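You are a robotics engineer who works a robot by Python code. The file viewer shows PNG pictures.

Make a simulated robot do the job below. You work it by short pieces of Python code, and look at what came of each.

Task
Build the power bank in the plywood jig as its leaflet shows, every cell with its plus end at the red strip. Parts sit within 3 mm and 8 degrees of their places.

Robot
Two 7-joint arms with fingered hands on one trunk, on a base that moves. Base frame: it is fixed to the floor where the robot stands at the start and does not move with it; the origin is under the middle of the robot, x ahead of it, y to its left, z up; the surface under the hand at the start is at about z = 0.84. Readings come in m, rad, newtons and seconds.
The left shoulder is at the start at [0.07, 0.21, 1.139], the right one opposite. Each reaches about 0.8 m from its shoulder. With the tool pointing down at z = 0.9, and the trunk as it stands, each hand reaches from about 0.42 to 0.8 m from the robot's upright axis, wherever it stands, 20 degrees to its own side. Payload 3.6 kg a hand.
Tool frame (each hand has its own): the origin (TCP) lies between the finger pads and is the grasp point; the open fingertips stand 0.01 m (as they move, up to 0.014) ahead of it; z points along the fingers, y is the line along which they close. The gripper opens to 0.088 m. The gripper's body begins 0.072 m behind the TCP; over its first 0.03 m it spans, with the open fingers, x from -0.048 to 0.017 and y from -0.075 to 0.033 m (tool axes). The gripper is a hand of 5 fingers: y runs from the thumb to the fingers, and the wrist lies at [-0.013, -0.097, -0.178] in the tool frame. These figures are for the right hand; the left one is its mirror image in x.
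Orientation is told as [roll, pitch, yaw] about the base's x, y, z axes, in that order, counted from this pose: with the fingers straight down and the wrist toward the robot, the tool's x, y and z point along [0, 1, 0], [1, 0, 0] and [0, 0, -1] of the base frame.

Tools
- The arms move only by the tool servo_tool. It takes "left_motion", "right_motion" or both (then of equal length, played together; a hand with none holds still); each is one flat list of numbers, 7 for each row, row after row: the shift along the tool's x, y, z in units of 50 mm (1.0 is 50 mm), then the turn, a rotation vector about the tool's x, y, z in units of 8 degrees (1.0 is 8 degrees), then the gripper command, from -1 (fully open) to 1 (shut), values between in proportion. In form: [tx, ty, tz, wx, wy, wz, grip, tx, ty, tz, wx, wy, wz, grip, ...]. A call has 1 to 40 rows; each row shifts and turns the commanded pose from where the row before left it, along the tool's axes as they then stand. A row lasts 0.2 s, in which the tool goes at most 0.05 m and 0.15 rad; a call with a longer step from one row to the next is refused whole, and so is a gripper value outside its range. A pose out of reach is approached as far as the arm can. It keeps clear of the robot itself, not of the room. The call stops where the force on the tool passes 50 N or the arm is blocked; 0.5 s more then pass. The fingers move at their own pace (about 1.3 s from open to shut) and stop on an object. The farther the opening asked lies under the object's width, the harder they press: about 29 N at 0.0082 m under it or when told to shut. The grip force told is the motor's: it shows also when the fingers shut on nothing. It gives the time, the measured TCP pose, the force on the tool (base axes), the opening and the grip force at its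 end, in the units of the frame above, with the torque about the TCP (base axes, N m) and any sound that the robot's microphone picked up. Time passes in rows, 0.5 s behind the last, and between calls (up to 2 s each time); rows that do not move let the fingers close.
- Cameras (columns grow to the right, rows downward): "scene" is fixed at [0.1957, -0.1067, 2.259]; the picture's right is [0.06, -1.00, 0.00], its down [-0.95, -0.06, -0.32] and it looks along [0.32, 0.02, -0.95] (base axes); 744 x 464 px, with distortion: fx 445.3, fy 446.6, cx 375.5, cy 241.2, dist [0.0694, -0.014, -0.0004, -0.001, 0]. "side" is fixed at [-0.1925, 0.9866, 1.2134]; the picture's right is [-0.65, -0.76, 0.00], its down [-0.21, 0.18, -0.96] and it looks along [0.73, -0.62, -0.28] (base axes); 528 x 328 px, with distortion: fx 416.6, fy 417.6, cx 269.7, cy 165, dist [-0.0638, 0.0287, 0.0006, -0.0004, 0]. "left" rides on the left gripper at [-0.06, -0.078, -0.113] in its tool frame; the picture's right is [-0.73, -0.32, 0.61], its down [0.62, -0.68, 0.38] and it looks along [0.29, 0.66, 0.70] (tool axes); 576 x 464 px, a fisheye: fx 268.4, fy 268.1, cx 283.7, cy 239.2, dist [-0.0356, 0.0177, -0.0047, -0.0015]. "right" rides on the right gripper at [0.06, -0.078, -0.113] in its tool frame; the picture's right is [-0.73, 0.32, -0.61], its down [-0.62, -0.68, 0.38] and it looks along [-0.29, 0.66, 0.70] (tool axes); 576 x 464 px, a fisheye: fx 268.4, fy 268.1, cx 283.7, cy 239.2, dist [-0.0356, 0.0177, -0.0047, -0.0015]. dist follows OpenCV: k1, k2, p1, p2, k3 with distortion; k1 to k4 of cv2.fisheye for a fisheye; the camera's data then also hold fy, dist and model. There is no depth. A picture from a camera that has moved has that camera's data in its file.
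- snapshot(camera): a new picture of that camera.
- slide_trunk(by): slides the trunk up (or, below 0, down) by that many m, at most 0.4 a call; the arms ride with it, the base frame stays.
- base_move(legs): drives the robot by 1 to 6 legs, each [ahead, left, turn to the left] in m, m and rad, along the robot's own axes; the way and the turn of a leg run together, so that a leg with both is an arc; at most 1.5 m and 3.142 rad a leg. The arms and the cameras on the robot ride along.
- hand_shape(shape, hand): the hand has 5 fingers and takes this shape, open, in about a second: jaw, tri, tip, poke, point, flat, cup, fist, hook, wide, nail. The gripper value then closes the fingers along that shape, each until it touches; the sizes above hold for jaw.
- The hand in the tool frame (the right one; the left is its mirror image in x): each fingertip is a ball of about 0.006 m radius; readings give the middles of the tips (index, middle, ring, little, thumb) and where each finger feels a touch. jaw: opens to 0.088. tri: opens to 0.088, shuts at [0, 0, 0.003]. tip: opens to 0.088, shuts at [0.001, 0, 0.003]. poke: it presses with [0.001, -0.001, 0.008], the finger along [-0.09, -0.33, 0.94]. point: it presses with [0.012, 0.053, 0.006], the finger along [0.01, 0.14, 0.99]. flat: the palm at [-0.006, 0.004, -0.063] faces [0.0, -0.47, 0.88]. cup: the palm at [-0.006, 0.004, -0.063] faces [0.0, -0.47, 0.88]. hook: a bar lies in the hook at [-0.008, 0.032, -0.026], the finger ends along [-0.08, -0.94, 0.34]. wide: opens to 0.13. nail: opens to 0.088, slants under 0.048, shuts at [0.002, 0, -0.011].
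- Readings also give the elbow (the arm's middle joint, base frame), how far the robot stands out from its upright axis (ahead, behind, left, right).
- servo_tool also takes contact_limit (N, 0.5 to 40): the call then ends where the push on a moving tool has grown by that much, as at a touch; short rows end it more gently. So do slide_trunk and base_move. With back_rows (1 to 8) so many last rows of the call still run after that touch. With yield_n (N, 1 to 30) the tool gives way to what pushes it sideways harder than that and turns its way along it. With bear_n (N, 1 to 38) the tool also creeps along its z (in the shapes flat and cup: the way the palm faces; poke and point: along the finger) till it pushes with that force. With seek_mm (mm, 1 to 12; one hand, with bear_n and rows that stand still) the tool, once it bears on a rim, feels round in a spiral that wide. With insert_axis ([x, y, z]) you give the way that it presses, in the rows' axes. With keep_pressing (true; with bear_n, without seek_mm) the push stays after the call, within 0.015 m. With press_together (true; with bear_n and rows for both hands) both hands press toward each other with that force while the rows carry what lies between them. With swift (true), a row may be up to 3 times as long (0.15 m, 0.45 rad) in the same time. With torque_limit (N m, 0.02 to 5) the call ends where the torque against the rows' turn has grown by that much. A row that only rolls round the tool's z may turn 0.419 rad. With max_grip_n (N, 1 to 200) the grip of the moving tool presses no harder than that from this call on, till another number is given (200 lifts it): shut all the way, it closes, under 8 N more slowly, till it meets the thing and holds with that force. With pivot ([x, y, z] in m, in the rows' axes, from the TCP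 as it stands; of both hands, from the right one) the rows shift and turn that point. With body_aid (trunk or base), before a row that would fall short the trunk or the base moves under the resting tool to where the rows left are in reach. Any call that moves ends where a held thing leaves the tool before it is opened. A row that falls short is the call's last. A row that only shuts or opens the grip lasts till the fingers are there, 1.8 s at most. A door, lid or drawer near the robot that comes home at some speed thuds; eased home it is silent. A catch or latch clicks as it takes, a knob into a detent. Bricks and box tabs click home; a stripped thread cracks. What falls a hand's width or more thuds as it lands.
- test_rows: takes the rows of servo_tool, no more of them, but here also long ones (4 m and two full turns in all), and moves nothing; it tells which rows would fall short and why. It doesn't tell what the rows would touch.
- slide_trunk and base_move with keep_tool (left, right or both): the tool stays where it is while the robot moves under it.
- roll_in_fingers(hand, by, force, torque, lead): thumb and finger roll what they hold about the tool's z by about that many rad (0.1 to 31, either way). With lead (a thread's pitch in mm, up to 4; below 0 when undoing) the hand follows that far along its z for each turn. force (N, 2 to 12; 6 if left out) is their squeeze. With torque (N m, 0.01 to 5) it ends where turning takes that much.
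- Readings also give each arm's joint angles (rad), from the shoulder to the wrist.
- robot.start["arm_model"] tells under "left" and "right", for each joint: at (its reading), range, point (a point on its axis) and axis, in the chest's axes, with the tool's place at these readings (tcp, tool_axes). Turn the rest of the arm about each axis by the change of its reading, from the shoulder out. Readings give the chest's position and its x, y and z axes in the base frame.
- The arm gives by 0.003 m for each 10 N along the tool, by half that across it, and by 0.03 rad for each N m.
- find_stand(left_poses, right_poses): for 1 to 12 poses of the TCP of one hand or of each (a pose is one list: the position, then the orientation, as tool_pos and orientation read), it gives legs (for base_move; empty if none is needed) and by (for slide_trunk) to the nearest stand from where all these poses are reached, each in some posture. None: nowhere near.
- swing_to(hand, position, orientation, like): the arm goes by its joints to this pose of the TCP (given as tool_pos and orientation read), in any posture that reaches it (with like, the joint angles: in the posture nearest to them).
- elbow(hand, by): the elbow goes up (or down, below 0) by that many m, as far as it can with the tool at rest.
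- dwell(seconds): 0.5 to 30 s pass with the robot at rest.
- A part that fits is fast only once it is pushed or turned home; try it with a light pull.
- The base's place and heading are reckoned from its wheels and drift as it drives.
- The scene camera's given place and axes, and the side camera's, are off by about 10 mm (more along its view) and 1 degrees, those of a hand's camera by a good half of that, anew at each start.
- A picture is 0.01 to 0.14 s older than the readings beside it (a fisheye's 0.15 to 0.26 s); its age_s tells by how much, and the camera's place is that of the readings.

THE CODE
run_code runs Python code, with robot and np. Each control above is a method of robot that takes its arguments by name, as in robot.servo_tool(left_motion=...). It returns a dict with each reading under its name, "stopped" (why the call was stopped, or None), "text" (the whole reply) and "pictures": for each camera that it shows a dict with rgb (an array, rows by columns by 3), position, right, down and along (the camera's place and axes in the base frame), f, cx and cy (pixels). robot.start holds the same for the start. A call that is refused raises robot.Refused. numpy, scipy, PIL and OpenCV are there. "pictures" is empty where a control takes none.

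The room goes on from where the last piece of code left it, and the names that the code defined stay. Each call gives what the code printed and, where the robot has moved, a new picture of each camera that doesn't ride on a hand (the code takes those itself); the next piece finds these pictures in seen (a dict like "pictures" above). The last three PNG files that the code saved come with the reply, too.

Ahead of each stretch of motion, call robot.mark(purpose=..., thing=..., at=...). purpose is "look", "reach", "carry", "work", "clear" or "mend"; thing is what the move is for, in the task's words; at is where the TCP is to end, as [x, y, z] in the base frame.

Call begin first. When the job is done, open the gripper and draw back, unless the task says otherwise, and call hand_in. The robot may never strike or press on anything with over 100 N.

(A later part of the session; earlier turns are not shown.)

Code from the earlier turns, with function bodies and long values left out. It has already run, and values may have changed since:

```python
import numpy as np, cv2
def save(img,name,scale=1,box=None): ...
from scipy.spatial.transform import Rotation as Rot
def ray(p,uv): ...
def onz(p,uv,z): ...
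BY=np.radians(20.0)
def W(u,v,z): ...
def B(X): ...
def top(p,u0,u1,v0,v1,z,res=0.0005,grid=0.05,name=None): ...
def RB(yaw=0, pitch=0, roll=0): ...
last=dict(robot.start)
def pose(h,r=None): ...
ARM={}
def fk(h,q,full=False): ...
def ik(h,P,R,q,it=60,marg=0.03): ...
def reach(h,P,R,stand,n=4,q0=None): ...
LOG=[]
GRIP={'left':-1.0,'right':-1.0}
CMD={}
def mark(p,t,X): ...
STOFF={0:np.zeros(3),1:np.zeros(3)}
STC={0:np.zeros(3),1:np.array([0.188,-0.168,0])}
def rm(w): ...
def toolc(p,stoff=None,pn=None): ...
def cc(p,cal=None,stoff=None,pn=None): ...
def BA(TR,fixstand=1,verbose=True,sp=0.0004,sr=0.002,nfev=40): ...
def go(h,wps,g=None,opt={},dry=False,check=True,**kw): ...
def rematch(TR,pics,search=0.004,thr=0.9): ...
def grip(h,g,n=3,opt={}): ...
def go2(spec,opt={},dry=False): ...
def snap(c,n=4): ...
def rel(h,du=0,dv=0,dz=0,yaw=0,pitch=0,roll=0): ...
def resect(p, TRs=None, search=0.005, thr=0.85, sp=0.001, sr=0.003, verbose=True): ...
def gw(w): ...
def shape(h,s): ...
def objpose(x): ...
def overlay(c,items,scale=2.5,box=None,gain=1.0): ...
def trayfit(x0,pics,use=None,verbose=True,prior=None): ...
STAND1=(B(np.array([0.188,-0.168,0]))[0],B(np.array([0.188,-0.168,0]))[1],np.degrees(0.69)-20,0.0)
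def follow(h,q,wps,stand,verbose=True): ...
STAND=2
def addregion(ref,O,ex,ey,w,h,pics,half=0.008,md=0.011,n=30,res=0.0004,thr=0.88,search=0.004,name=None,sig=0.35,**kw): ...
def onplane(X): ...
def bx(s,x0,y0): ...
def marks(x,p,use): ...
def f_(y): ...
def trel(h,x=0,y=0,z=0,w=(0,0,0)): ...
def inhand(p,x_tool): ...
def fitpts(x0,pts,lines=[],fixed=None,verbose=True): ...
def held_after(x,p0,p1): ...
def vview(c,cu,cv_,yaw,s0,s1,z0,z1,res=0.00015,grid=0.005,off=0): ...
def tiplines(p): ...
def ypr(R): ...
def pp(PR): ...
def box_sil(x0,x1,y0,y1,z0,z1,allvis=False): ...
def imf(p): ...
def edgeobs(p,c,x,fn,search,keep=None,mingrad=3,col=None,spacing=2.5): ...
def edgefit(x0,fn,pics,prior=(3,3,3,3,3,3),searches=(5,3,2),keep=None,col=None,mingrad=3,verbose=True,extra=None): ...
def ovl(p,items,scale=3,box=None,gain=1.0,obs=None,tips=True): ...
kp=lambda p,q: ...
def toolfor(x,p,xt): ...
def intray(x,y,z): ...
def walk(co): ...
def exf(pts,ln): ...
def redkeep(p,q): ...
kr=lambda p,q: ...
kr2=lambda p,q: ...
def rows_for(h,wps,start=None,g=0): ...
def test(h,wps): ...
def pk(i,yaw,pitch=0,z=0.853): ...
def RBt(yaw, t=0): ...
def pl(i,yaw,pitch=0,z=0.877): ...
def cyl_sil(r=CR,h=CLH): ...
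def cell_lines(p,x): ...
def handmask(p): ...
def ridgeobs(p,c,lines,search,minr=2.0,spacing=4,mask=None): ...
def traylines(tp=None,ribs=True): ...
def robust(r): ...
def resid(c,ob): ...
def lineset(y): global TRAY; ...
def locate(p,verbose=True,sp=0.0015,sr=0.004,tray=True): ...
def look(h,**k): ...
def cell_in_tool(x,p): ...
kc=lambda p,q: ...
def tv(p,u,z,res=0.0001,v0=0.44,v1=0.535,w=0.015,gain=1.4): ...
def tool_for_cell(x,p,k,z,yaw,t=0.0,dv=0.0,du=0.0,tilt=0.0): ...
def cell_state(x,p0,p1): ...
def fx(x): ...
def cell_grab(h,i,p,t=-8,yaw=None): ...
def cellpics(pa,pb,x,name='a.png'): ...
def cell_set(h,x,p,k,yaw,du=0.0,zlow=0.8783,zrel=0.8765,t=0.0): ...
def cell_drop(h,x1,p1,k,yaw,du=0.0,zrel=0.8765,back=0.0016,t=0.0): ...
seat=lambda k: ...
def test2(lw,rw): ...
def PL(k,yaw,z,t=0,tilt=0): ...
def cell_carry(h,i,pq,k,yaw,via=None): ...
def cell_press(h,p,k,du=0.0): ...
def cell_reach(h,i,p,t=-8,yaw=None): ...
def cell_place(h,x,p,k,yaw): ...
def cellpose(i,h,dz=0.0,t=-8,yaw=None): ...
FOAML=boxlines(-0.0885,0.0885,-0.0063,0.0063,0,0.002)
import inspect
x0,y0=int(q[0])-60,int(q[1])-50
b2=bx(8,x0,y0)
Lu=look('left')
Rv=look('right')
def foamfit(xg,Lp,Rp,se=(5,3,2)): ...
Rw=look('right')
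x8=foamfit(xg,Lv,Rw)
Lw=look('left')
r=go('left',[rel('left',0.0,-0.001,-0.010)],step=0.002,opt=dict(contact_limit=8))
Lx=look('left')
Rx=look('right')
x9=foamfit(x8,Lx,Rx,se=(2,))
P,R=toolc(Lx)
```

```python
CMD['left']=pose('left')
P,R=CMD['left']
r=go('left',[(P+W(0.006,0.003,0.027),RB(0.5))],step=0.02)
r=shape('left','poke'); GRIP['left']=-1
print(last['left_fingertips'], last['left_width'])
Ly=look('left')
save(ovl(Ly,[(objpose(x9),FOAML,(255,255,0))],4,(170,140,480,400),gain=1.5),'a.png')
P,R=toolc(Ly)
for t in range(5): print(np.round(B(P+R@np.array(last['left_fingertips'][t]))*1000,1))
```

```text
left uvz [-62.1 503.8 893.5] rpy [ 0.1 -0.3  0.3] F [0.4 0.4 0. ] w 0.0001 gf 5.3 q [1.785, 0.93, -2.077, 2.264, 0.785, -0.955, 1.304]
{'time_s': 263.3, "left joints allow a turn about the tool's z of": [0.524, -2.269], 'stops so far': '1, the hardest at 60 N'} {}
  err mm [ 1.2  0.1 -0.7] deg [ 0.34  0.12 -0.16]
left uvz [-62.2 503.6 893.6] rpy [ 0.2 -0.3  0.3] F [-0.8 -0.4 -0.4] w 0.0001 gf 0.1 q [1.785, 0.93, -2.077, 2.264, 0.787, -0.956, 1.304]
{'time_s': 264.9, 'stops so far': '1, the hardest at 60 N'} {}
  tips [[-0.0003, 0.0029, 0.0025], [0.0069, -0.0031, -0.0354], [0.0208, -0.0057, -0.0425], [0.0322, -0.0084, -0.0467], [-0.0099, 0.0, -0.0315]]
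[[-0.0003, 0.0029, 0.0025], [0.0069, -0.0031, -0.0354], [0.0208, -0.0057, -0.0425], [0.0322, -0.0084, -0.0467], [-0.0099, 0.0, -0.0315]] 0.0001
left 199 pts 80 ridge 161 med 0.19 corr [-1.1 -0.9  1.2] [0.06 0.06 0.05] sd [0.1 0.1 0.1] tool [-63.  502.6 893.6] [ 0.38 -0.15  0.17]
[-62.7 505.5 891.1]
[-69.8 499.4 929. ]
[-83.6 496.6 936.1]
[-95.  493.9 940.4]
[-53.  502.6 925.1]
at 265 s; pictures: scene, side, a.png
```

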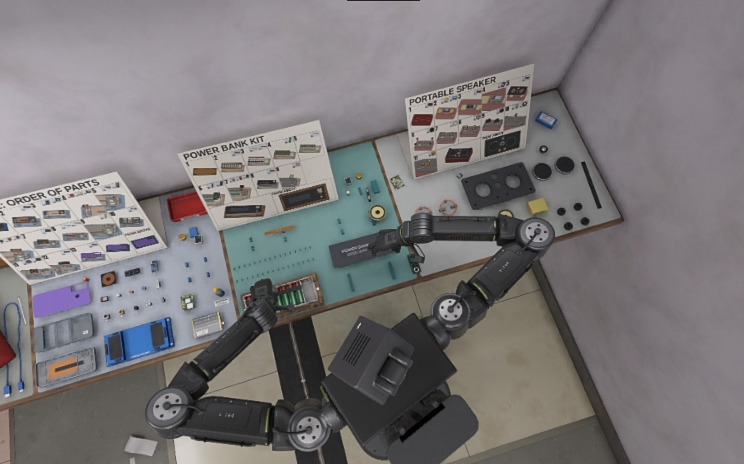

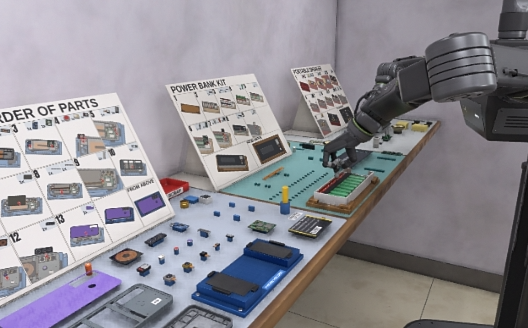

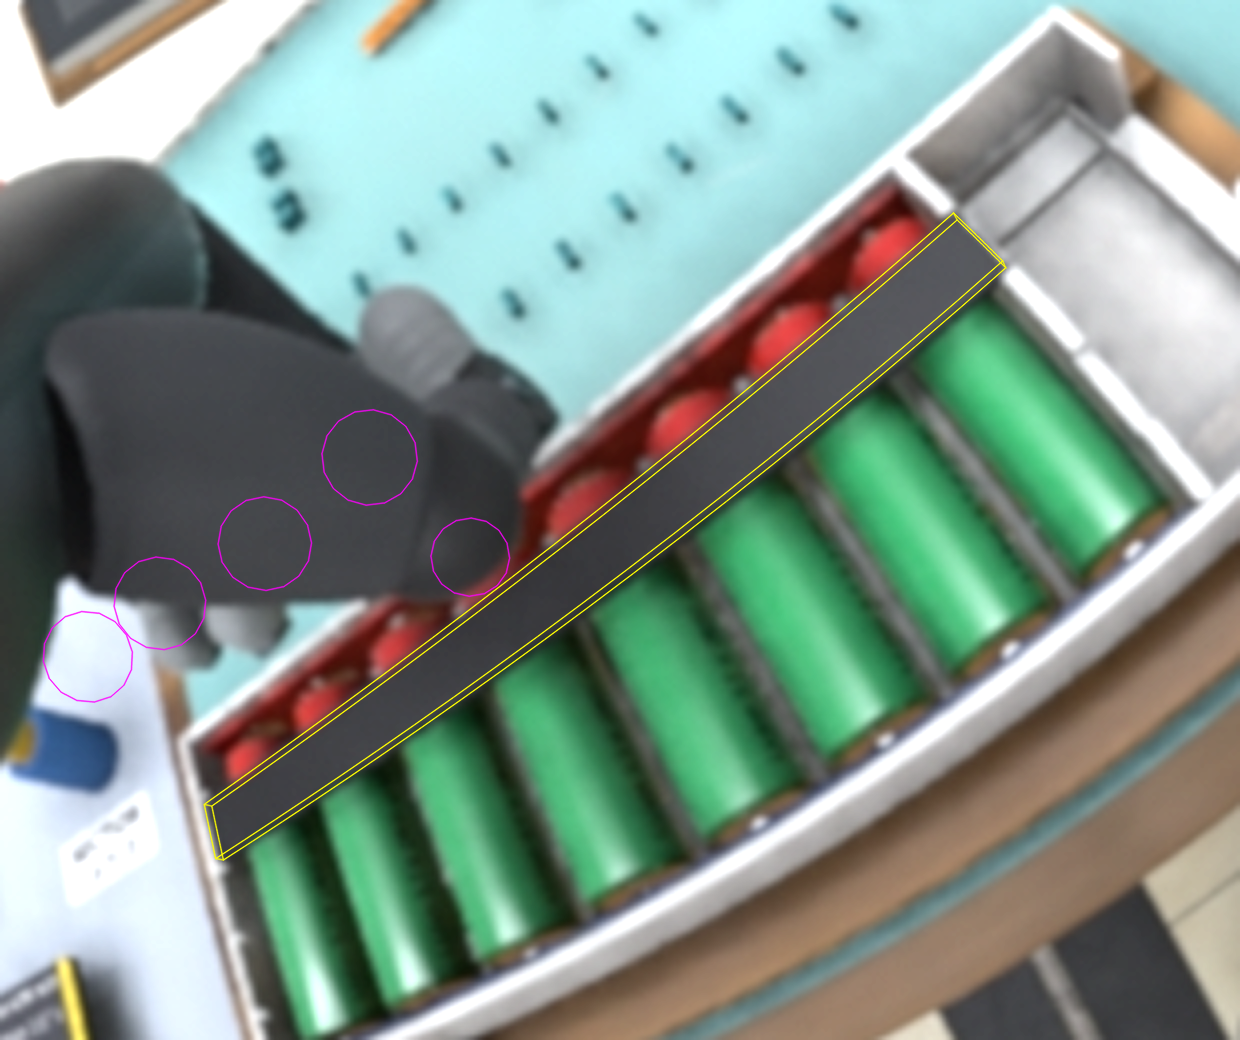

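```python
CMD['left']=pose('left')
r=go('left',[rel('left',0.001,-0.002,-0.008),rel('left',0.001,-0.002,-0.020)],step=0.003,opt=dict(contact_limit=10))
print(r['left_fingertips'])
```

```text
STOPPED stopped in row 8 (left hand): the force on the tool changed by as much as was asked; the commanded pose now lies on the row's line, as far along as the tool got
left uvz [-61.4 503.6 880.5] rpy [ 0.1 -0.3  0.6] F [-1.   0.2  1.9] w 0.0001 gf 0.1 q [1.744, 0.927, -2.077, 2.253, 0.74, -0.951, 1.321]
{'time_s': 267.1, "left joints allow a turn about the tool's z of": [0.524, -2.269], 'stops so far': '1, the hardest at 60 N', 'stopped in row 8 (left hand)': "the force on the tool changed by as much as was asked; the commanded pose now lies on the row's line, as far along as the tool got"} {'left_touch': [[-0.0048, 0.001, 0.008], None, None, None, None]}
  err mm [-0.1  2.   6.9] deg [-0.06 -0.12  0.29]
[[-0.0024, -0.0015, 0.0022], [0.0075, -0.0029, -0.0398], [0.0211, -0.0067, -0.0461], [0.0305, -0.0067, -0.0523], [-0.0048, -0.003, -0.0337]]
at 267 s; pictures: scene, side
```

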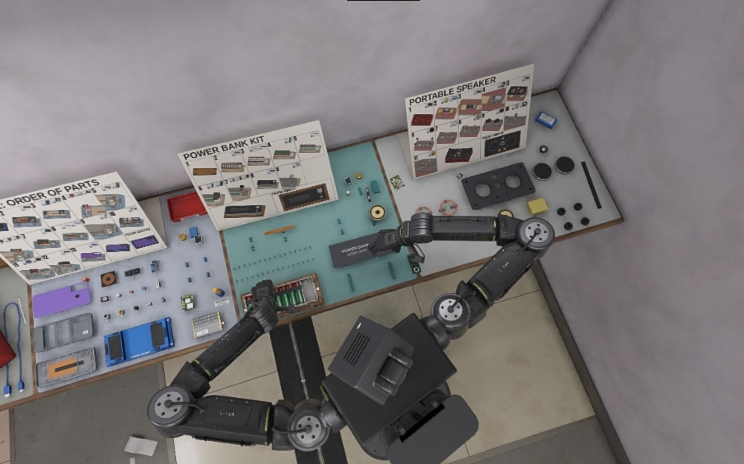

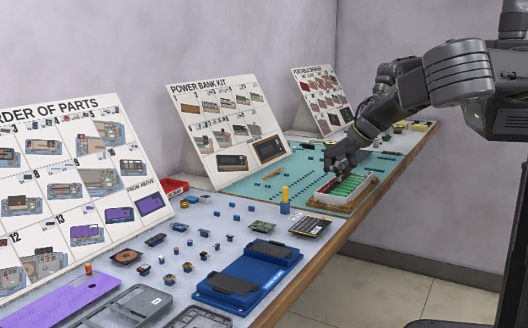

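```python
CMD['left']=pose('left')
r=go('left',[rel('left',0,0,-0.010)],step=0.002,opt=dict(contact_limit=20))
print(r['left_fingertips'])
Lz=look('left'); Rz=look('right')
x10=foamfit(x9,Lz,Rz,se=(2,))
save(ovl(Lz,[],4,(170,140,480,400),gain=1.5),'a.png')
```

```text
STOPPED stopped in row 6 (left hand): the force on the tool changed by as much as was asked; the commanded pose now lies on the row's line, as far along as the tool got
left uvz [-61.8 503.4 881.8] rpy [ 0.1 -0.9  0.3] F [ 0.1 -1.2  2.5] w 0.0001 gf 0.0 q [1.735, 0.934, -2.068, 2.26, 0.726, -0.955, 1.323]
{'time_s': 269.0, "left joints allow a turn about the tool's z of": [0.524, -2.269], 'stops so far': '1, the hardest at 60 N', 'stopped in row 6 (left hand)': "the force on the tool changed by as much as was asked; the commanded pose now lies on the row's line, as far along as the tool got"} {'left_touch': [[-0.0033, 0.0044, 0.0092], None, None, None, None]}
  err mm [-0.4 -0.2 11.3] deg [ 0.57  0.   -0.34]
[[-0.0014, 0.0011, 0.0026], [0.0075, -0.0029, -0.0398], [0.0211, -0.0067, -0.0461], [0.0305, -0.0067, -0.0523], [-0.0048, -0.003, -0.0337]]
left 200 pts 75 ridge 170 med 0.19 corr [ 0.1 -1.7 -0.6] [-0.02  0.04  0.17] sd [0.1 0.1 0.1] tool [-62.2 501.9 881.5] [ 0.33 -0.69  0.04]
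right 201 pts 49 ridge 37 med 0.27 corr [ 0.6  0.1 -0.7] [ 0.04 -0.01  0.15] sd [0.4 0.3 0.5] tool [311.2 521.8 931.9] [75.02 -0.26 -0.15]
fit [-60.94 502.86 872.33  -2.43   0.25   0.87] sd [0.26 0.28 0.38 1.07 0.33 0.25] n [126, 16] med 0.21
end [-149.4  501.5  872.7]
end [ 27.6 504.2 872. ]
at 269 s; pictures: scene, side, a.png
```

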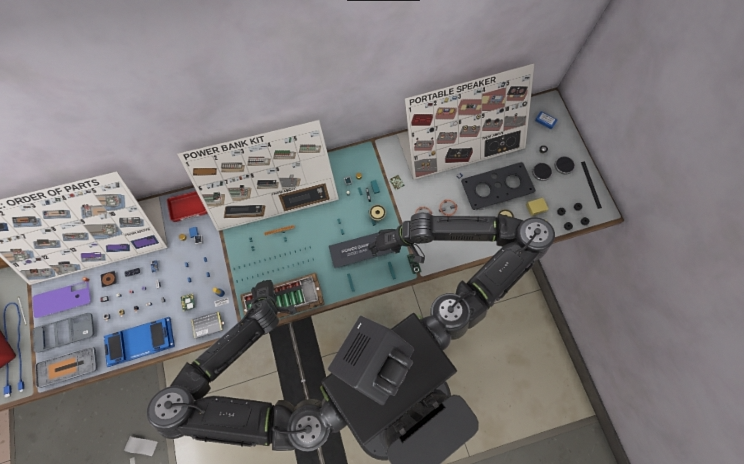

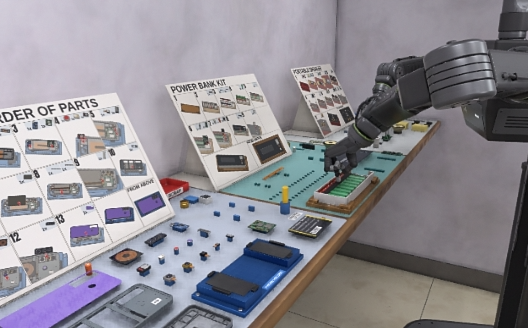

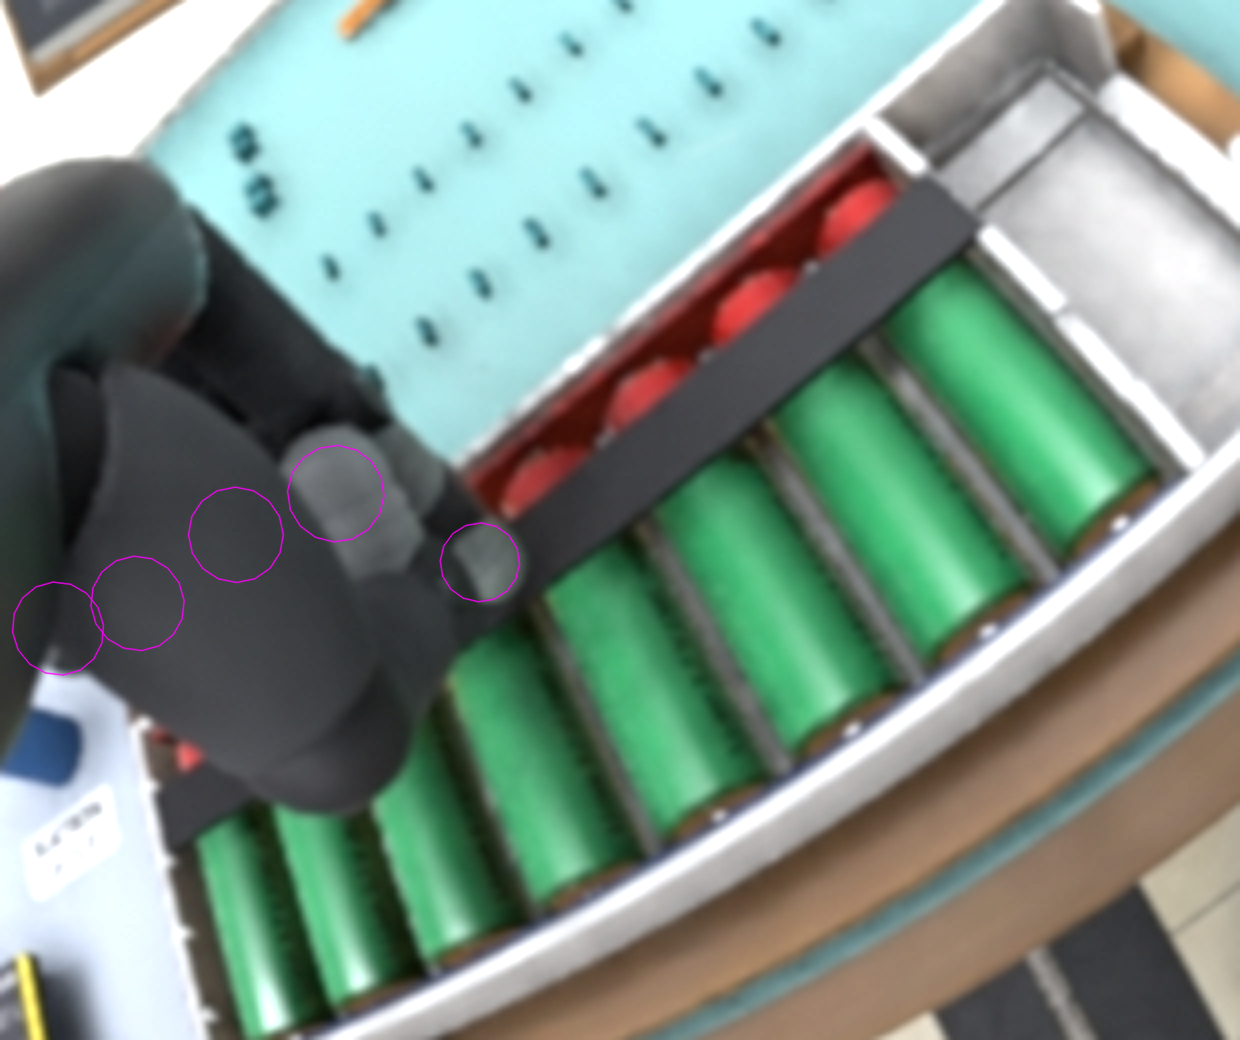

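```python
XFA=x10.copy()
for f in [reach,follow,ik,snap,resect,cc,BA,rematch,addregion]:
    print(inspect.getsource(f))
print(STAND,STOFF,STC,STAND1)
print([(i,p['cam']) for i,p in enumerate(LOG) if p['cam'] in('scene','side')])
Sc=snap('scene')
top(cc(Sc),0.80,1.25,0.38,0.98,0.841,0.0007,0.05,'a.png')
save(Sc['rgb'],'b.png',6,(480,80,680,260))
```

```text
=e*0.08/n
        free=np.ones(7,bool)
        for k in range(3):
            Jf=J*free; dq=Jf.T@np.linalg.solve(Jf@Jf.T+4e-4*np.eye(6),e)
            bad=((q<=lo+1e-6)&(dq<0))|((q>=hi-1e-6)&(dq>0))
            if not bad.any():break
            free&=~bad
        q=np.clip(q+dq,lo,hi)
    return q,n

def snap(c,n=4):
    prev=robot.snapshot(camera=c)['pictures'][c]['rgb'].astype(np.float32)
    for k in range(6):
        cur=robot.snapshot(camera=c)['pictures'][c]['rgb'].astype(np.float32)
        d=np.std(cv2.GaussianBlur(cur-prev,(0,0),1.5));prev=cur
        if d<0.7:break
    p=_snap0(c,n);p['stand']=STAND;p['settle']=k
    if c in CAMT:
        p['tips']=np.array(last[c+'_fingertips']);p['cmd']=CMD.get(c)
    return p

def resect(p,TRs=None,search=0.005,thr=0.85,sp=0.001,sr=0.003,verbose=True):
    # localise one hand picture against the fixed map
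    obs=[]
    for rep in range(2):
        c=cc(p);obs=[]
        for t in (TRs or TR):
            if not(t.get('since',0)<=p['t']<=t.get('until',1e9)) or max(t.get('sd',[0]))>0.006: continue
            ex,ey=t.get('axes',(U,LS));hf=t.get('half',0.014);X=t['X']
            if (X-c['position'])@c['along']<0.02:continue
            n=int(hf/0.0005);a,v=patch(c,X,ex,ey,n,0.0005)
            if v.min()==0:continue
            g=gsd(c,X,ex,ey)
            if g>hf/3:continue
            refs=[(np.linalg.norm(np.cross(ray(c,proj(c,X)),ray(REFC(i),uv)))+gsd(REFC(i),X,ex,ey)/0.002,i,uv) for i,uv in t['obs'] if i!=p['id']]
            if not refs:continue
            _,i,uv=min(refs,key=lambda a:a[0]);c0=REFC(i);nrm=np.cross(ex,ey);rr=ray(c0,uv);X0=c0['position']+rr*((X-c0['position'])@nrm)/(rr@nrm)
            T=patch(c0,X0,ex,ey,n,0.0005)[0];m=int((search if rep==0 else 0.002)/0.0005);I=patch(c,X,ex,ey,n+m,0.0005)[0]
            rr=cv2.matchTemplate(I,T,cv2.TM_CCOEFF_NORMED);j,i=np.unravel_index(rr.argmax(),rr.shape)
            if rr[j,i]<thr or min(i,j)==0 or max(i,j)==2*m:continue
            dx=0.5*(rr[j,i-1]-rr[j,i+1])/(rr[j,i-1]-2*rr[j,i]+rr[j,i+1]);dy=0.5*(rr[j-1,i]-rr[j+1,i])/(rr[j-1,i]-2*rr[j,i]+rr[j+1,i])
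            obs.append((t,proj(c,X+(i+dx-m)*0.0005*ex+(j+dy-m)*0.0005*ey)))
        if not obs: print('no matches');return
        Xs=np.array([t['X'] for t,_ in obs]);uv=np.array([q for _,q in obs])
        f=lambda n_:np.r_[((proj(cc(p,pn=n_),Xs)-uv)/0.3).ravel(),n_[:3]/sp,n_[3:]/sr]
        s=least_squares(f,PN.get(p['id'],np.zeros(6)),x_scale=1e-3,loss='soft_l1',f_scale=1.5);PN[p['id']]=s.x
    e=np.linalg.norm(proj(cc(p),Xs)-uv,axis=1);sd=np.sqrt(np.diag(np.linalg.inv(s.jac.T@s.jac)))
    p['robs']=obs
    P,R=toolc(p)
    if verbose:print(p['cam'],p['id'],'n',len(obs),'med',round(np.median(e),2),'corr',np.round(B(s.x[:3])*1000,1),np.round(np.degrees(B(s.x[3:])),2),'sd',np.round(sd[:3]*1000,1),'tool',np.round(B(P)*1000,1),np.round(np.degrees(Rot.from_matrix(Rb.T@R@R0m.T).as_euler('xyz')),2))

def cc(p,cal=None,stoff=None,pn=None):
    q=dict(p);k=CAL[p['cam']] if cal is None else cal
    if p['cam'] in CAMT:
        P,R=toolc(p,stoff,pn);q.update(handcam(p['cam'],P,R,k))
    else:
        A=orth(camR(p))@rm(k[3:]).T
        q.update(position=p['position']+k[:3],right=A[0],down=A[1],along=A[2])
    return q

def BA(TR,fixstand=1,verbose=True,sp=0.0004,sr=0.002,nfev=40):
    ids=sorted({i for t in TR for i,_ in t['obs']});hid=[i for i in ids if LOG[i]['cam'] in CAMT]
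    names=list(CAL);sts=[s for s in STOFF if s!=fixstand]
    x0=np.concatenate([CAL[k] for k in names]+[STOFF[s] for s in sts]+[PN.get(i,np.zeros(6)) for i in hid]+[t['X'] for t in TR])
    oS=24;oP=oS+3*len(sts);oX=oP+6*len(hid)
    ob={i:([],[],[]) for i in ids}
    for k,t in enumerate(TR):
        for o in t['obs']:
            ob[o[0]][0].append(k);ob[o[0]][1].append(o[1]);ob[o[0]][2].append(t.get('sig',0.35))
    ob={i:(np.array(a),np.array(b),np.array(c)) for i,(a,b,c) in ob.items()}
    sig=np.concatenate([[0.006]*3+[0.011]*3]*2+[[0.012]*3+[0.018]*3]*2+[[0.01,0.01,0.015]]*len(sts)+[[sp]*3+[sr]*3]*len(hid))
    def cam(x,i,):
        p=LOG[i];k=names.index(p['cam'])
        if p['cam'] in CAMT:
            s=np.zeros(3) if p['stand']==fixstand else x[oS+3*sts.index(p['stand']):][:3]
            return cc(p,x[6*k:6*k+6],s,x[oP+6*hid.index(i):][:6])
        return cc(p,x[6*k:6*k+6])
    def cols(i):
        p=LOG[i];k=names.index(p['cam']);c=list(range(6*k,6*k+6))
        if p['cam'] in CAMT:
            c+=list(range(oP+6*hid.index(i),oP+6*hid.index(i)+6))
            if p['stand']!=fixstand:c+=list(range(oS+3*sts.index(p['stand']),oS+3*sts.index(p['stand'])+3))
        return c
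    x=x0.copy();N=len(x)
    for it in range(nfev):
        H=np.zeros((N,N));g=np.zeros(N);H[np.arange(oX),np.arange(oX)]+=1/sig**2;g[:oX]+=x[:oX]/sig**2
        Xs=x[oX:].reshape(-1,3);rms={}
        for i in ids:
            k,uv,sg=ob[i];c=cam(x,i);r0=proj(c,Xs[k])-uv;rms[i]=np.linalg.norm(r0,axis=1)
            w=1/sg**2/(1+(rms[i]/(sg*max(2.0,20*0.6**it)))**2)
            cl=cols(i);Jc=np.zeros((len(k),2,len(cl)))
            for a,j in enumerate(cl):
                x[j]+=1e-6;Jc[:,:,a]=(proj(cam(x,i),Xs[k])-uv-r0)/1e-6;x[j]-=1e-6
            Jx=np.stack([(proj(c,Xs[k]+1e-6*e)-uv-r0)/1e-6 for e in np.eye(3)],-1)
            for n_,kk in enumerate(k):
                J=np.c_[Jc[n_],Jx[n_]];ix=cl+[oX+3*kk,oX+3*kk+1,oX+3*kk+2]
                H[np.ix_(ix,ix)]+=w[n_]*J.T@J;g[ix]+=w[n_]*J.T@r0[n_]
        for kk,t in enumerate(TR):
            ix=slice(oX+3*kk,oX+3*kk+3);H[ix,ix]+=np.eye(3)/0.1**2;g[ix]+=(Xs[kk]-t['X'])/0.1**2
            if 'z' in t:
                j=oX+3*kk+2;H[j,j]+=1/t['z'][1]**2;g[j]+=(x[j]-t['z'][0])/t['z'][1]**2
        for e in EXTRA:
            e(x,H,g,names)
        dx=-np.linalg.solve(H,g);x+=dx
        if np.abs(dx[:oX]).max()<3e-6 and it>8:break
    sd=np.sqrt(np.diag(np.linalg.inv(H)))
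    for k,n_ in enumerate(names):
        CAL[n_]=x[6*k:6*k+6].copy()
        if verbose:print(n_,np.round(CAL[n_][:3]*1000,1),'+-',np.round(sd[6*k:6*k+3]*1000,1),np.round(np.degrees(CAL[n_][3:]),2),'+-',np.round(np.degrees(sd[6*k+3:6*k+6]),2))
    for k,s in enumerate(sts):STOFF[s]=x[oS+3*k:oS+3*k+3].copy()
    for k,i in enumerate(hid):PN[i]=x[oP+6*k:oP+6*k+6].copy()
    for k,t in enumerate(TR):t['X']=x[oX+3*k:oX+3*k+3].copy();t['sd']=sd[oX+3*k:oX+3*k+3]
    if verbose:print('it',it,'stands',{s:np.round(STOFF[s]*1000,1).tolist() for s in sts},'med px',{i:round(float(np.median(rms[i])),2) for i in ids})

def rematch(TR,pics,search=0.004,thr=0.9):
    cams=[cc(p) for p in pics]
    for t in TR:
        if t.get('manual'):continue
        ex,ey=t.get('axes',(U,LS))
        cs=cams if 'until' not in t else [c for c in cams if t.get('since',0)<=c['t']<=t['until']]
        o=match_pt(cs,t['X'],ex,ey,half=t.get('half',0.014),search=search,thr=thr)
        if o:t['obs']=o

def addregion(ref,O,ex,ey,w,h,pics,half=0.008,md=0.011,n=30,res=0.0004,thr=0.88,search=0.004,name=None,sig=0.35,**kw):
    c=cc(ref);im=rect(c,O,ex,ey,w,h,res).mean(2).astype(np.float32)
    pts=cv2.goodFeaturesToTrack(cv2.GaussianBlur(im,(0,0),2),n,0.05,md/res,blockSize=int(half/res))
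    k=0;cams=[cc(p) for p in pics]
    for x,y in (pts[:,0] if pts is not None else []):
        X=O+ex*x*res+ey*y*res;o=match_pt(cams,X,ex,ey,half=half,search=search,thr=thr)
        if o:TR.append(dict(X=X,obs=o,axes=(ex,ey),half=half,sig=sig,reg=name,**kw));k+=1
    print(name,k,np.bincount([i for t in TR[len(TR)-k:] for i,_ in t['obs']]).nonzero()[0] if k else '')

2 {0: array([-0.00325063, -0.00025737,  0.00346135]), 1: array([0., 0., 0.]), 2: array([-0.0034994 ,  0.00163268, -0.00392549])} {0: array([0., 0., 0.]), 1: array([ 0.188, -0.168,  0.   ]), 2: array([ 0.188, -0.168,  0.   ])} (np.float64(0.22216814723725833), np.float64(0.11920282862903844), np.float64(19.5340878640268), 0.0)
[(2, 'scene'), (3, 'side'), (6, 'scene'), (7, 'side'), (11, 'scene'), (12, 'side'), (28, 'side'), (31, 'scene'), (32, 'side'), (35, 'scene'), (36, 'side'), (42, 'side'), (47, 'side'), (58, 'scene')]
at 269 s; pictures: a.png, b.png
```

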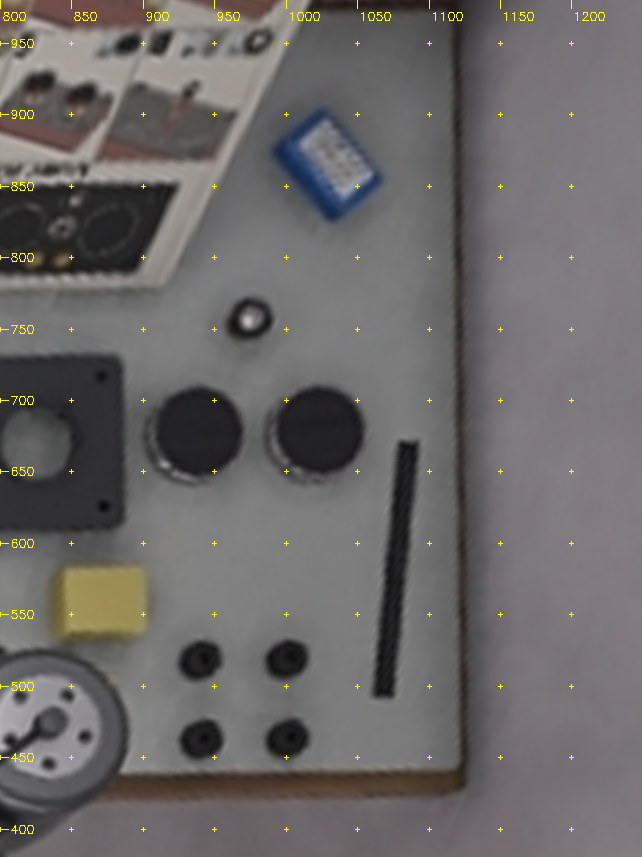

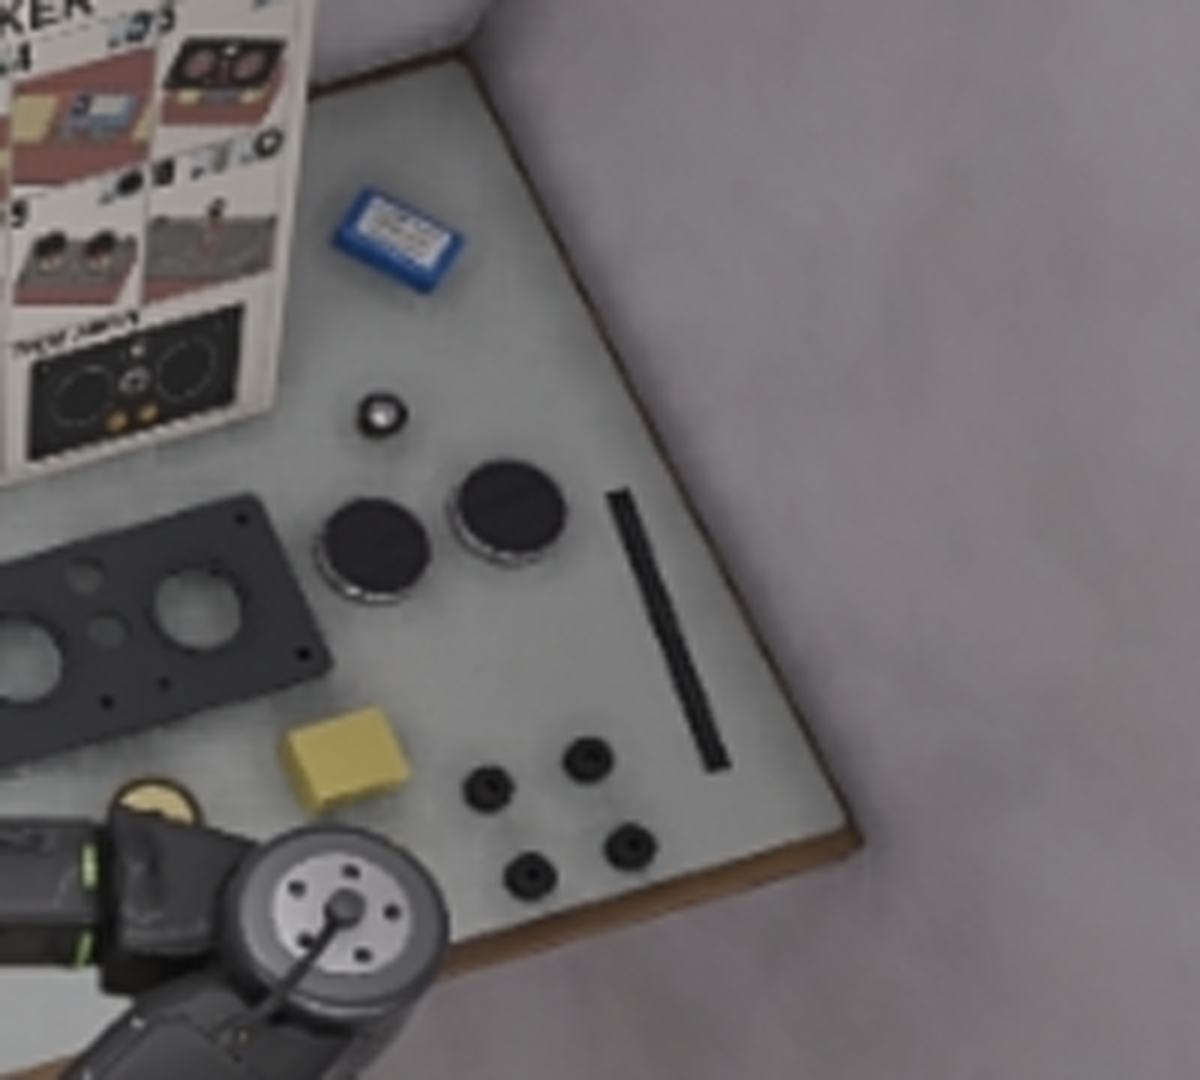

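```python
save(Sc['rgb'],'a.png',5,(500,240,744,464))
save(Sc['rgb'],'b.png',6,(500,0,680,140))
# knuckle outline in nail shape: right camera picture Rv with left pose Lu
P,R=toolc(Lu); c=cc(Rv)
for name,xy in [('PIP outer',(803,290)),('mid outer',(760,390)),('DIP outer',(706,465)),('MCP',(770,30)),('thumb IP',(372,312)),('thumb MP',(422,185))]:
    d=ray(c,b2(*xy)); n=R[:,0]; t=((P-c['position'])@n-0.003)/(d@n); X=c['position']+t*d
    print(name,np.round(R.T@(X-P)*1000,1))
```

```text
PIP outer [ -3.   29.  -75.7]
mid outer [ -3.   38.1 -52.4]
DIP outer [ -3.   41.5 -31.6]
MCP [  -3.   -14.9 -114.9]
thumb IP [ -3.  -34.3 -14.2]
thumb MP [ -3.  -44.3 -43.4]
at 269 s; pictures: a.png, b.png
```

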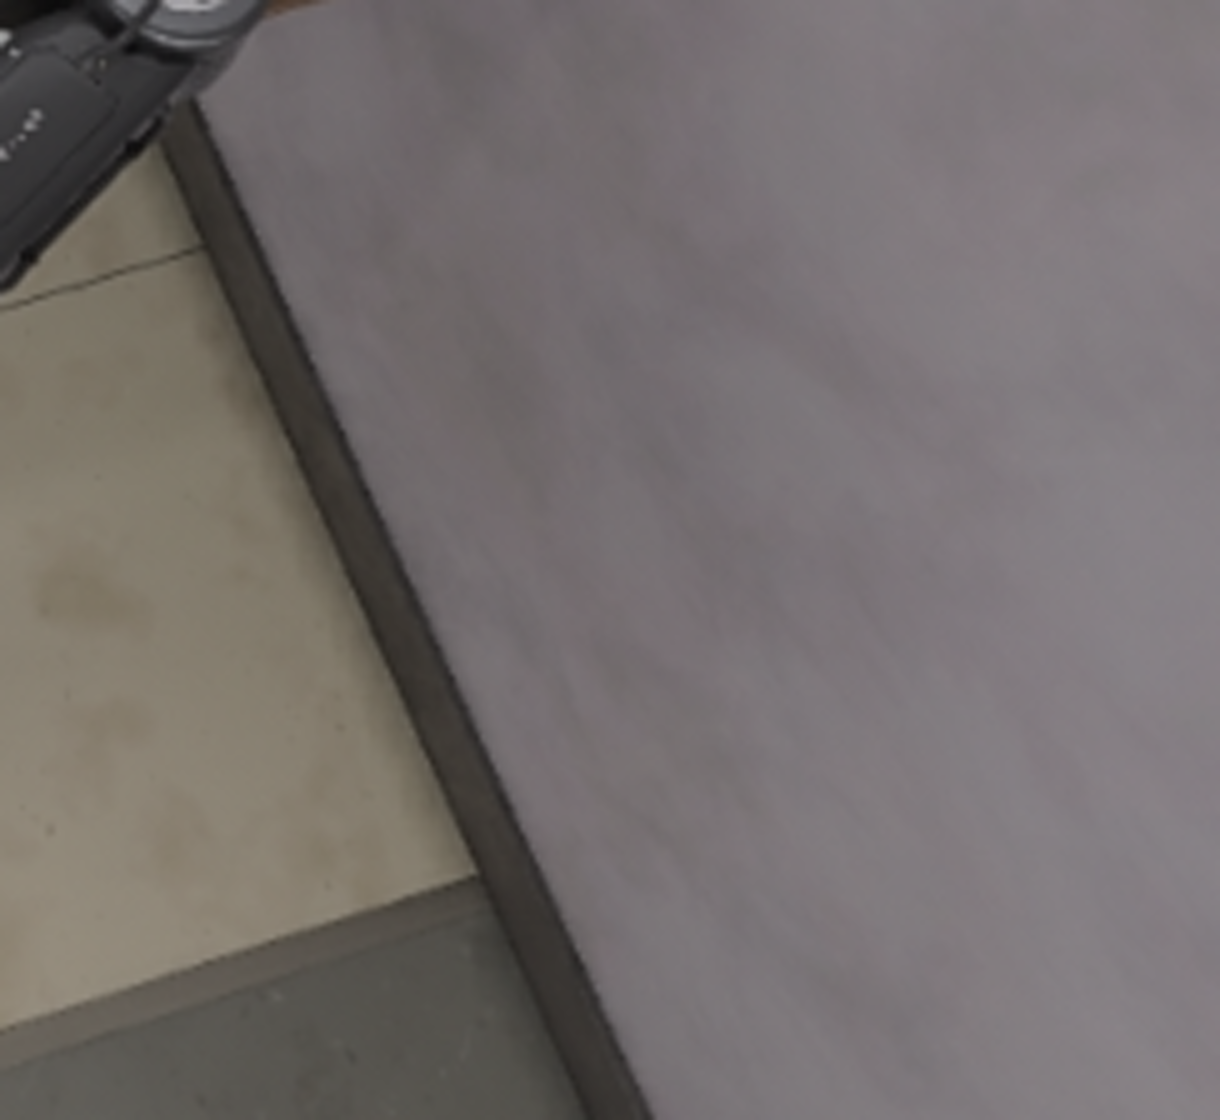

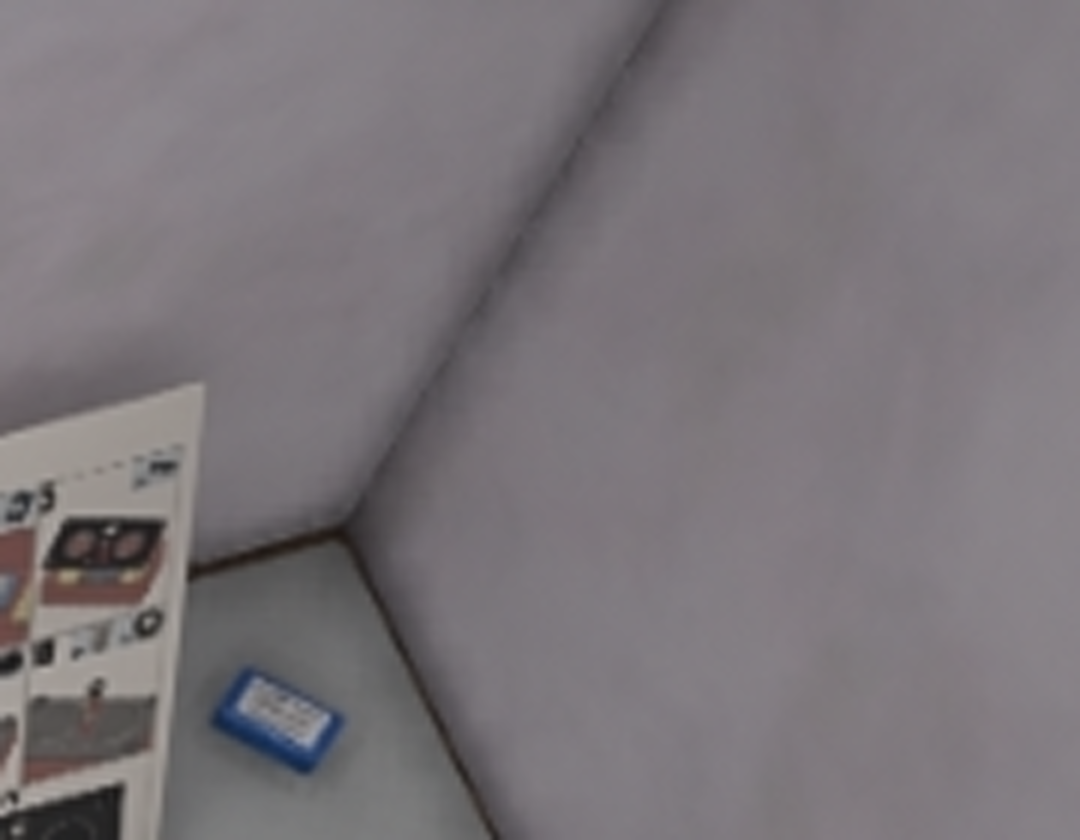

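```python
c=cc(Sc); ba=bx(5,500,240)
for xy in [(160,150),(210,257),(400,690),(482,878),(585,1110)]: print('skirt foot',np.round(B(onz(c,ba(*xy),0.0))*1000))
bb=bx(6,500,0)
# corner line: vertical -> intersect with v planes
for xy in [(667,0),(515,240),(360,503)]:
    d=B(ray(c,bb(*xy))); o=B(c['position'])
    print([ (vv_,np.round((o+d*(vv_-o[1])/d[1])*1000)) for vv_ in (0.975,0.99,1.0)])
print('bench corner',np.round(B(onz(c,bb(343,525),0.84))*1000))
print(B(c['position']))
# stands
def tryst(h,stand,P,R,q0):
    q,e=reach(h,P,R,stand,n=1,q0=np.array(q0))
    Rs=Rot.from_euler('z',BY+np.radians(stand[2])).as_matrix()
    el=B(Rs@fk(h,q,True)[2][3]+W(stand[0],stand[1],stand[3]))
    return q,e,el
qL=last['left_joint angles'];qR=last['right_joint angles']
print(ARM['left']['rng'].T, ARM['right']['rng'].T)
PB=W(1.077,0.582,0.836)
for u0 in (0.222,0.3,0.4,0.5):
    for th in (-10,-25,-40,-55):
        o=[]
        for h,q0 in (('left',[1.564,0.679,-2.042,1.087,1.62,-0.511,0.271]),('right',qR)):
            q,e,el=tryst(h,(u0,0.119,th,0),PB,RB(-95.7),q0); o.append((h,round(e*1000),np.round(q,2).tolist() if e<0.003 else None,np.round(el,2).tolist() if e<0.003 else None))
        print(u0,th,*o)
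```

```text
skirt foot [1118.  476.    0.]
skirt foot [1123.  358.    0.]
skirt foot [1128.  -81.    0.]
skirt foot [1129. -252.    0.]
skirt foot [1131. -451.    0.]
[(0.975, array([1113.,  975., 1236.])), (0.99, array([1130.,  990., 1217.])), (1.0, array([1142., 1000., 1205.]))]
[(0.975, array([1111.,  975., 1086.])), (0.99, array([1128.,  990., 1064.])), (1.0, array([1139., 1000., 1050.]))]
[(0.975, array([1116.,  975.,  871.])), (0.99, array([1133.,  990.,  846.])), (1.0, array([1145., 1000.,  829.]))]
bench corner [1121.  982.  840.]
[0.16837313 0.14658992 2.27180269]
[[-1.15192 -0.40143 -2.56563  0.03491 -2.86234 -1.41372 -3.00197]
 [ 2.96706  2.56563  2.56563  2.51327  2.86234  1.41372  3.00197]] [[-1.15192 -0.40143 -2.56563  0.03491 -2.86234 -1.41372 -3.00197]
 [ 2.96706  2.56563  2.56563  2.51327  2.86234  1.41372  3.00197]]
0.222 -10 ('left', 488, None, None) ('right', 144, None, None)
0.222 -25 ('left', 507, None, None) ('right', 294, None, None)
0.222 -40 ('left', 293, None, None) ('right', 319, None, None)
0.222 -55 ('left', 355, None, None) ('right', 363, None, None)
0.3 -10 ('left', 424, None, None) ('right', 77, None, None)
0.3 -25 ('left', 414, None, None) ('right', 90, None, None)
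0.3 -40 ('left', 226, None, None) ('right', 201, None, None)
0.3 -55 ('left', 275, None, None) ('right', 324, None, None)
0.4 -10 ('left', 384, None, None) ('right', 0, [1.31, 0.91, -1.55, 0.82, 0.91, -1.27, 1.59], [0.88, 0.31, 1.08])
0.4 -25 ('left', 293, None, None) ('right', 13, None, None)
0.4 -40 ('left', 194, None, None) ('right', 169, None, None)
0.4 -55 ('left', 254, None, None) ('right', 199, None, None)
0.5 -10 ('left', 214, None, None) ('right', 0, [1.56, 0.95, -1.98, 1.28, 1.05, -1.38, 1.99], [0.98, 0.31, 1.12])
0.5 -25 ('left', 210, None, None) ('right', 0, [1.46, 0.48, -1.85, 0.9, 1.04, -1.37, 1.83], [0.95, 0.3, 1.1])
0.5 -40 ('left', 106, None, None) ('right', 16, None, None)
0.5 -55 ('left', 21, None, None) ('right', 60, None, None)
at 269 s; pictures: none, as the robot has not moved
```

```python
top(cc(LOG[2]),0.3,1.15,0.40,0.85,0.841,0.0007,0.05,'a.png')
def moved(P,R,s0,s1):
    d=np.radians(s1[2]-s0[2]); Rz=rm([0,0,d])
    return Rz@(P-W(s0[0],s0[1],0))+W(s1[0],s1[1],0),Rz@R
def marg(h,q): return np.min(np.minimum(q-ARM[h]['rng'][:,0],ARM[h]['rng'][:,1]-q))
for u0,v0,th in [(0.42,0.119,-10),(0.45,0.119,-10),(0.45,0.119,-20),(0.45,0.119,0),(0.48,0.119,-25),(0.5,0.119,-15),(0.45,0.15,-15),(0.55,0.119,-30),(0.42,0.119,10),(0.4,0.119,19.5)]:
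    st=(u0,v0,th,0); P,R=moved(*pose('right'),STAND1,st)
    wps=[(W(0.90,0.52,0.95),RB(-25)),(W(1.05,0.58,0.91),RB(-95.7)),(PB,RB(-95.7))]
    q,out=follow('right',qR,wps,st,verbose=False)
    Rs=Rot.from_euler('z',BY+np.radians(th)).as_matrix()
    print(st,pp((P,R))[0],np.round(np.array(out)*1000,1),np.round(q,2),'marg',round(marg('right',q),2),'elbow',np.round(B(Rs@fk('right',q,True)[2][3]+W(u0,v0,0)),2))
```

```text
(0.42, 0.119, -10, 0) [698.  426.7 932.5] [0.  0.2 0.1] [ 1.52  0.92 -1.99  0.94  1.13 -1.21  1.74] marg 0.2 elbow [0.9  0.32 1.12]
(0.45, 0.119, -10, 0) [728.  426.7 932.5] [0.1 0.1 0.1] [ 1.63  0.91 -2.16  1.09  1.18 -1.22  1.87] marg 0.19 elbow [0.93 0.32 1.13]
(0.45, 0.119, -20, 0) [777.2 373.8 932.5] [0.1 0.1 0.2] [ 1.51  0.6  -2.    0.82  1.17 -1.24  1.75] marg 0.18 elbow [0.91 0.31 1.11]
(0.45, 0.119, 0, 0) [670.3 470.3 932.5] [0.  5.6 0.1] [ 1.9   1.15 -2.53  1.25  1.23 -1.14  1.95] marg 0.03 elbow [0.93 0.33 1.16]
(0.48, 0.119, -25, 0) [828.2 344.3 932.5] [0.1 0.1 0.2] [ 1.53  0.44 -2.06  0.81  1.23 -1.25  1.79] marg 0.16 elbow [0.92 0.31 1.11]
(0.5, 0.119, -15, 0) [803.7 401.3 932.5] [0.1 0.2 0.1] [ 1.69  0.73 -2.27  1.18  1.25 -1.25  2.01] marg 0.17 elbow [0.97 0.32 1.15]
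(0.45, 0.15, -15, 0) [753.7 432.3 932.5] [0.1 0.2 0.1] [ 1.65  0.87 -2.17  1.16  1.16 -1.23  1.91] marg 0.19 elbow [0.94 0.32 1.14]
(0.55, 0.119, -30, 0) [916.5 313.1 932.5] [0.1 0.1 0.1] [ 1.61  0.24 -2.22  0.93  1.35 -1.28  1.97] marg 0.13 elbow [0.96 0.31 1.13]
(0.42, 0.119, 10, 0) [576.  503.2 932.5] [0.  0.2 0.1] [ 0.42  1.51 -0.77  1.22  0.96 -1.26  1.75] marg 0.15 elbow [0.91 0.31 1.11]
(0.4, 0.119, 19.5, 0) [490.4 523.7 932.5] [2.8 0.  0.1] [ 1.35  1.74 -1.88  1.16  1.11 -1.09  1.7 ] marg 0.33 elbow [0.87 0.34 1.14]
at 269 s; pictures: a.png
```

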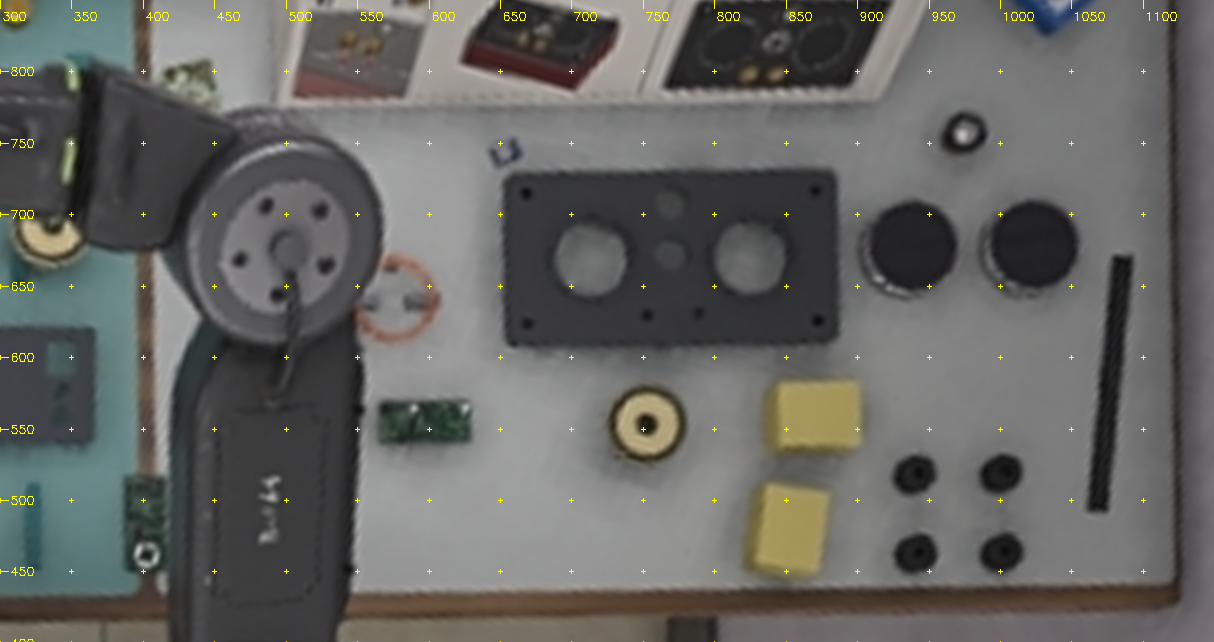

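```python
CMD['left']=pose('left'); CMD['right']=pose('right')
PL=CMD['left'][0]
lw=[(PL+W(-0.005,0,0.035),RB(0)),(W(-0.25,0.515,0.935),RB(-65))]
rw=[(W(0.52,0.55,0.95),RB(10)),(W(0.83,0.57,0.935),RB(-95.7))]
go2({'left':dict(wps=lw),'right':dict(wps=rw)},dry=True)
q,out=follow('right',qR,rw,STAND1)
st=(0.40,0.119,STAND1[2],0)
q2,out=follow('right',q,[(W(1.07,0.58,0.87),RB(-95.7)),(PB,RB(-95.7)),(PB+W(0,0,0.05),RB(-95.7)),(W(0.75,0.55,0.93),RB(-30)),(W(0.45,0.52,0.93),RB(0))],st)
q3,out=follow('right',q2,[(W(-0.06,0.471,0.89),RB(0)),(W(-0.06,0.471,0.866),RB(0))],STAND1)
q,out=follow('left',qL,lw,STAND1)
```

```text
26 rows: right hand would fall short: row 5 (row 5: joint 4 at its end (1 is at the shoulder); short by 0.021 m and 0.122 rad; another posture of the arm reaches the last pose; with body_aid the robot looks for a place from which the rows are in reach)
left fingertips at the last pose, as now bent (base frame): [[0.396, 0.409, 0.93], [0.401, 0.419, 0.973], [0.408, 0.43, 0.979], [0.415, 0.438, 0.985], [0.392, 0.41, 0.967]]
right fingertips at the last pose, as now bent (base frame): [[0.834, -0.612, 0.93], [0.82, -0.615, 0.931], [0.798, -0.583, 0.98], [0.789, -0.584, 0.986], [0.812, -0.554, 0.931]]
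[520. 550. 950.] err 2.5 end 0.0 [ 1.4   2.17 -1.52  2.47  1.2  -0.88  0.62] elbow [0.7  0.21 1.17]
[830. 570. 935.] err 0.2 end 0.0 [ 1.1   1.95 -1.39  1.6   1.09 -1.41  1.8 ] elbow [0.7  0.28 1.18]
[1070.  580.  870.] err 0.1 end 0.1 [ 1.07  1.8  -1.57  1.25  1.14 -1.14  1.71] elbow [0.87 0.32 1.16]
[1077.  582.  836.] err 0.0 end 0.0 [ 1.04  1.73 -1.65  1.15  1.17 -1.04  1.73] elbow [0.87 0.34 1.15]
[1077.  582.  886.] err 0.0 end 0.0 [ 1.09  1.8  -1.53  1.22  1.14 -1.17  1.65] elbow [0.87 0.32 1.16]
[750. 550. 930.] err 0.0 end 0.0 [ 1.08  2.12 -1.39  2.49  0.84 -1.11  1.54] elbow [0.87 0.24 1.21]
[450. 520. 930.] err 49.1 end 30.7 [-1.04  2.36  0.88  2.51  1.03 -1.41  2.12] elbow [0.69 0.52 1.24]
[-60. 471. 890.] err 227.1 end 227.1 [-1.15  2.57  1.28  2.42  1.12 -1.41  2.23] elbow [0.45 0.54 1.24]
[-60. 471. 866.] err 238.1 end 238.1 [-1.15  2.57  1.24  2.44  1.09 -1.41  2.26] elbow [0.45 0.54 1.24]
[-67. 503. 917.] err 0.0 end 0.0 [ 1.84  0.96 -2.05  2.27  0.9  -0.97  1.23] elbow [-0.29  0.22  1.18]
[-250.  515.  935.] err 0.2 end 0.1 [ 1.75  1.04 -1.93  1.34  2.35 -1.21 -1.38] elbow [-0.3   0.2   1.16]
at 269 s; pictures: scene, side
```

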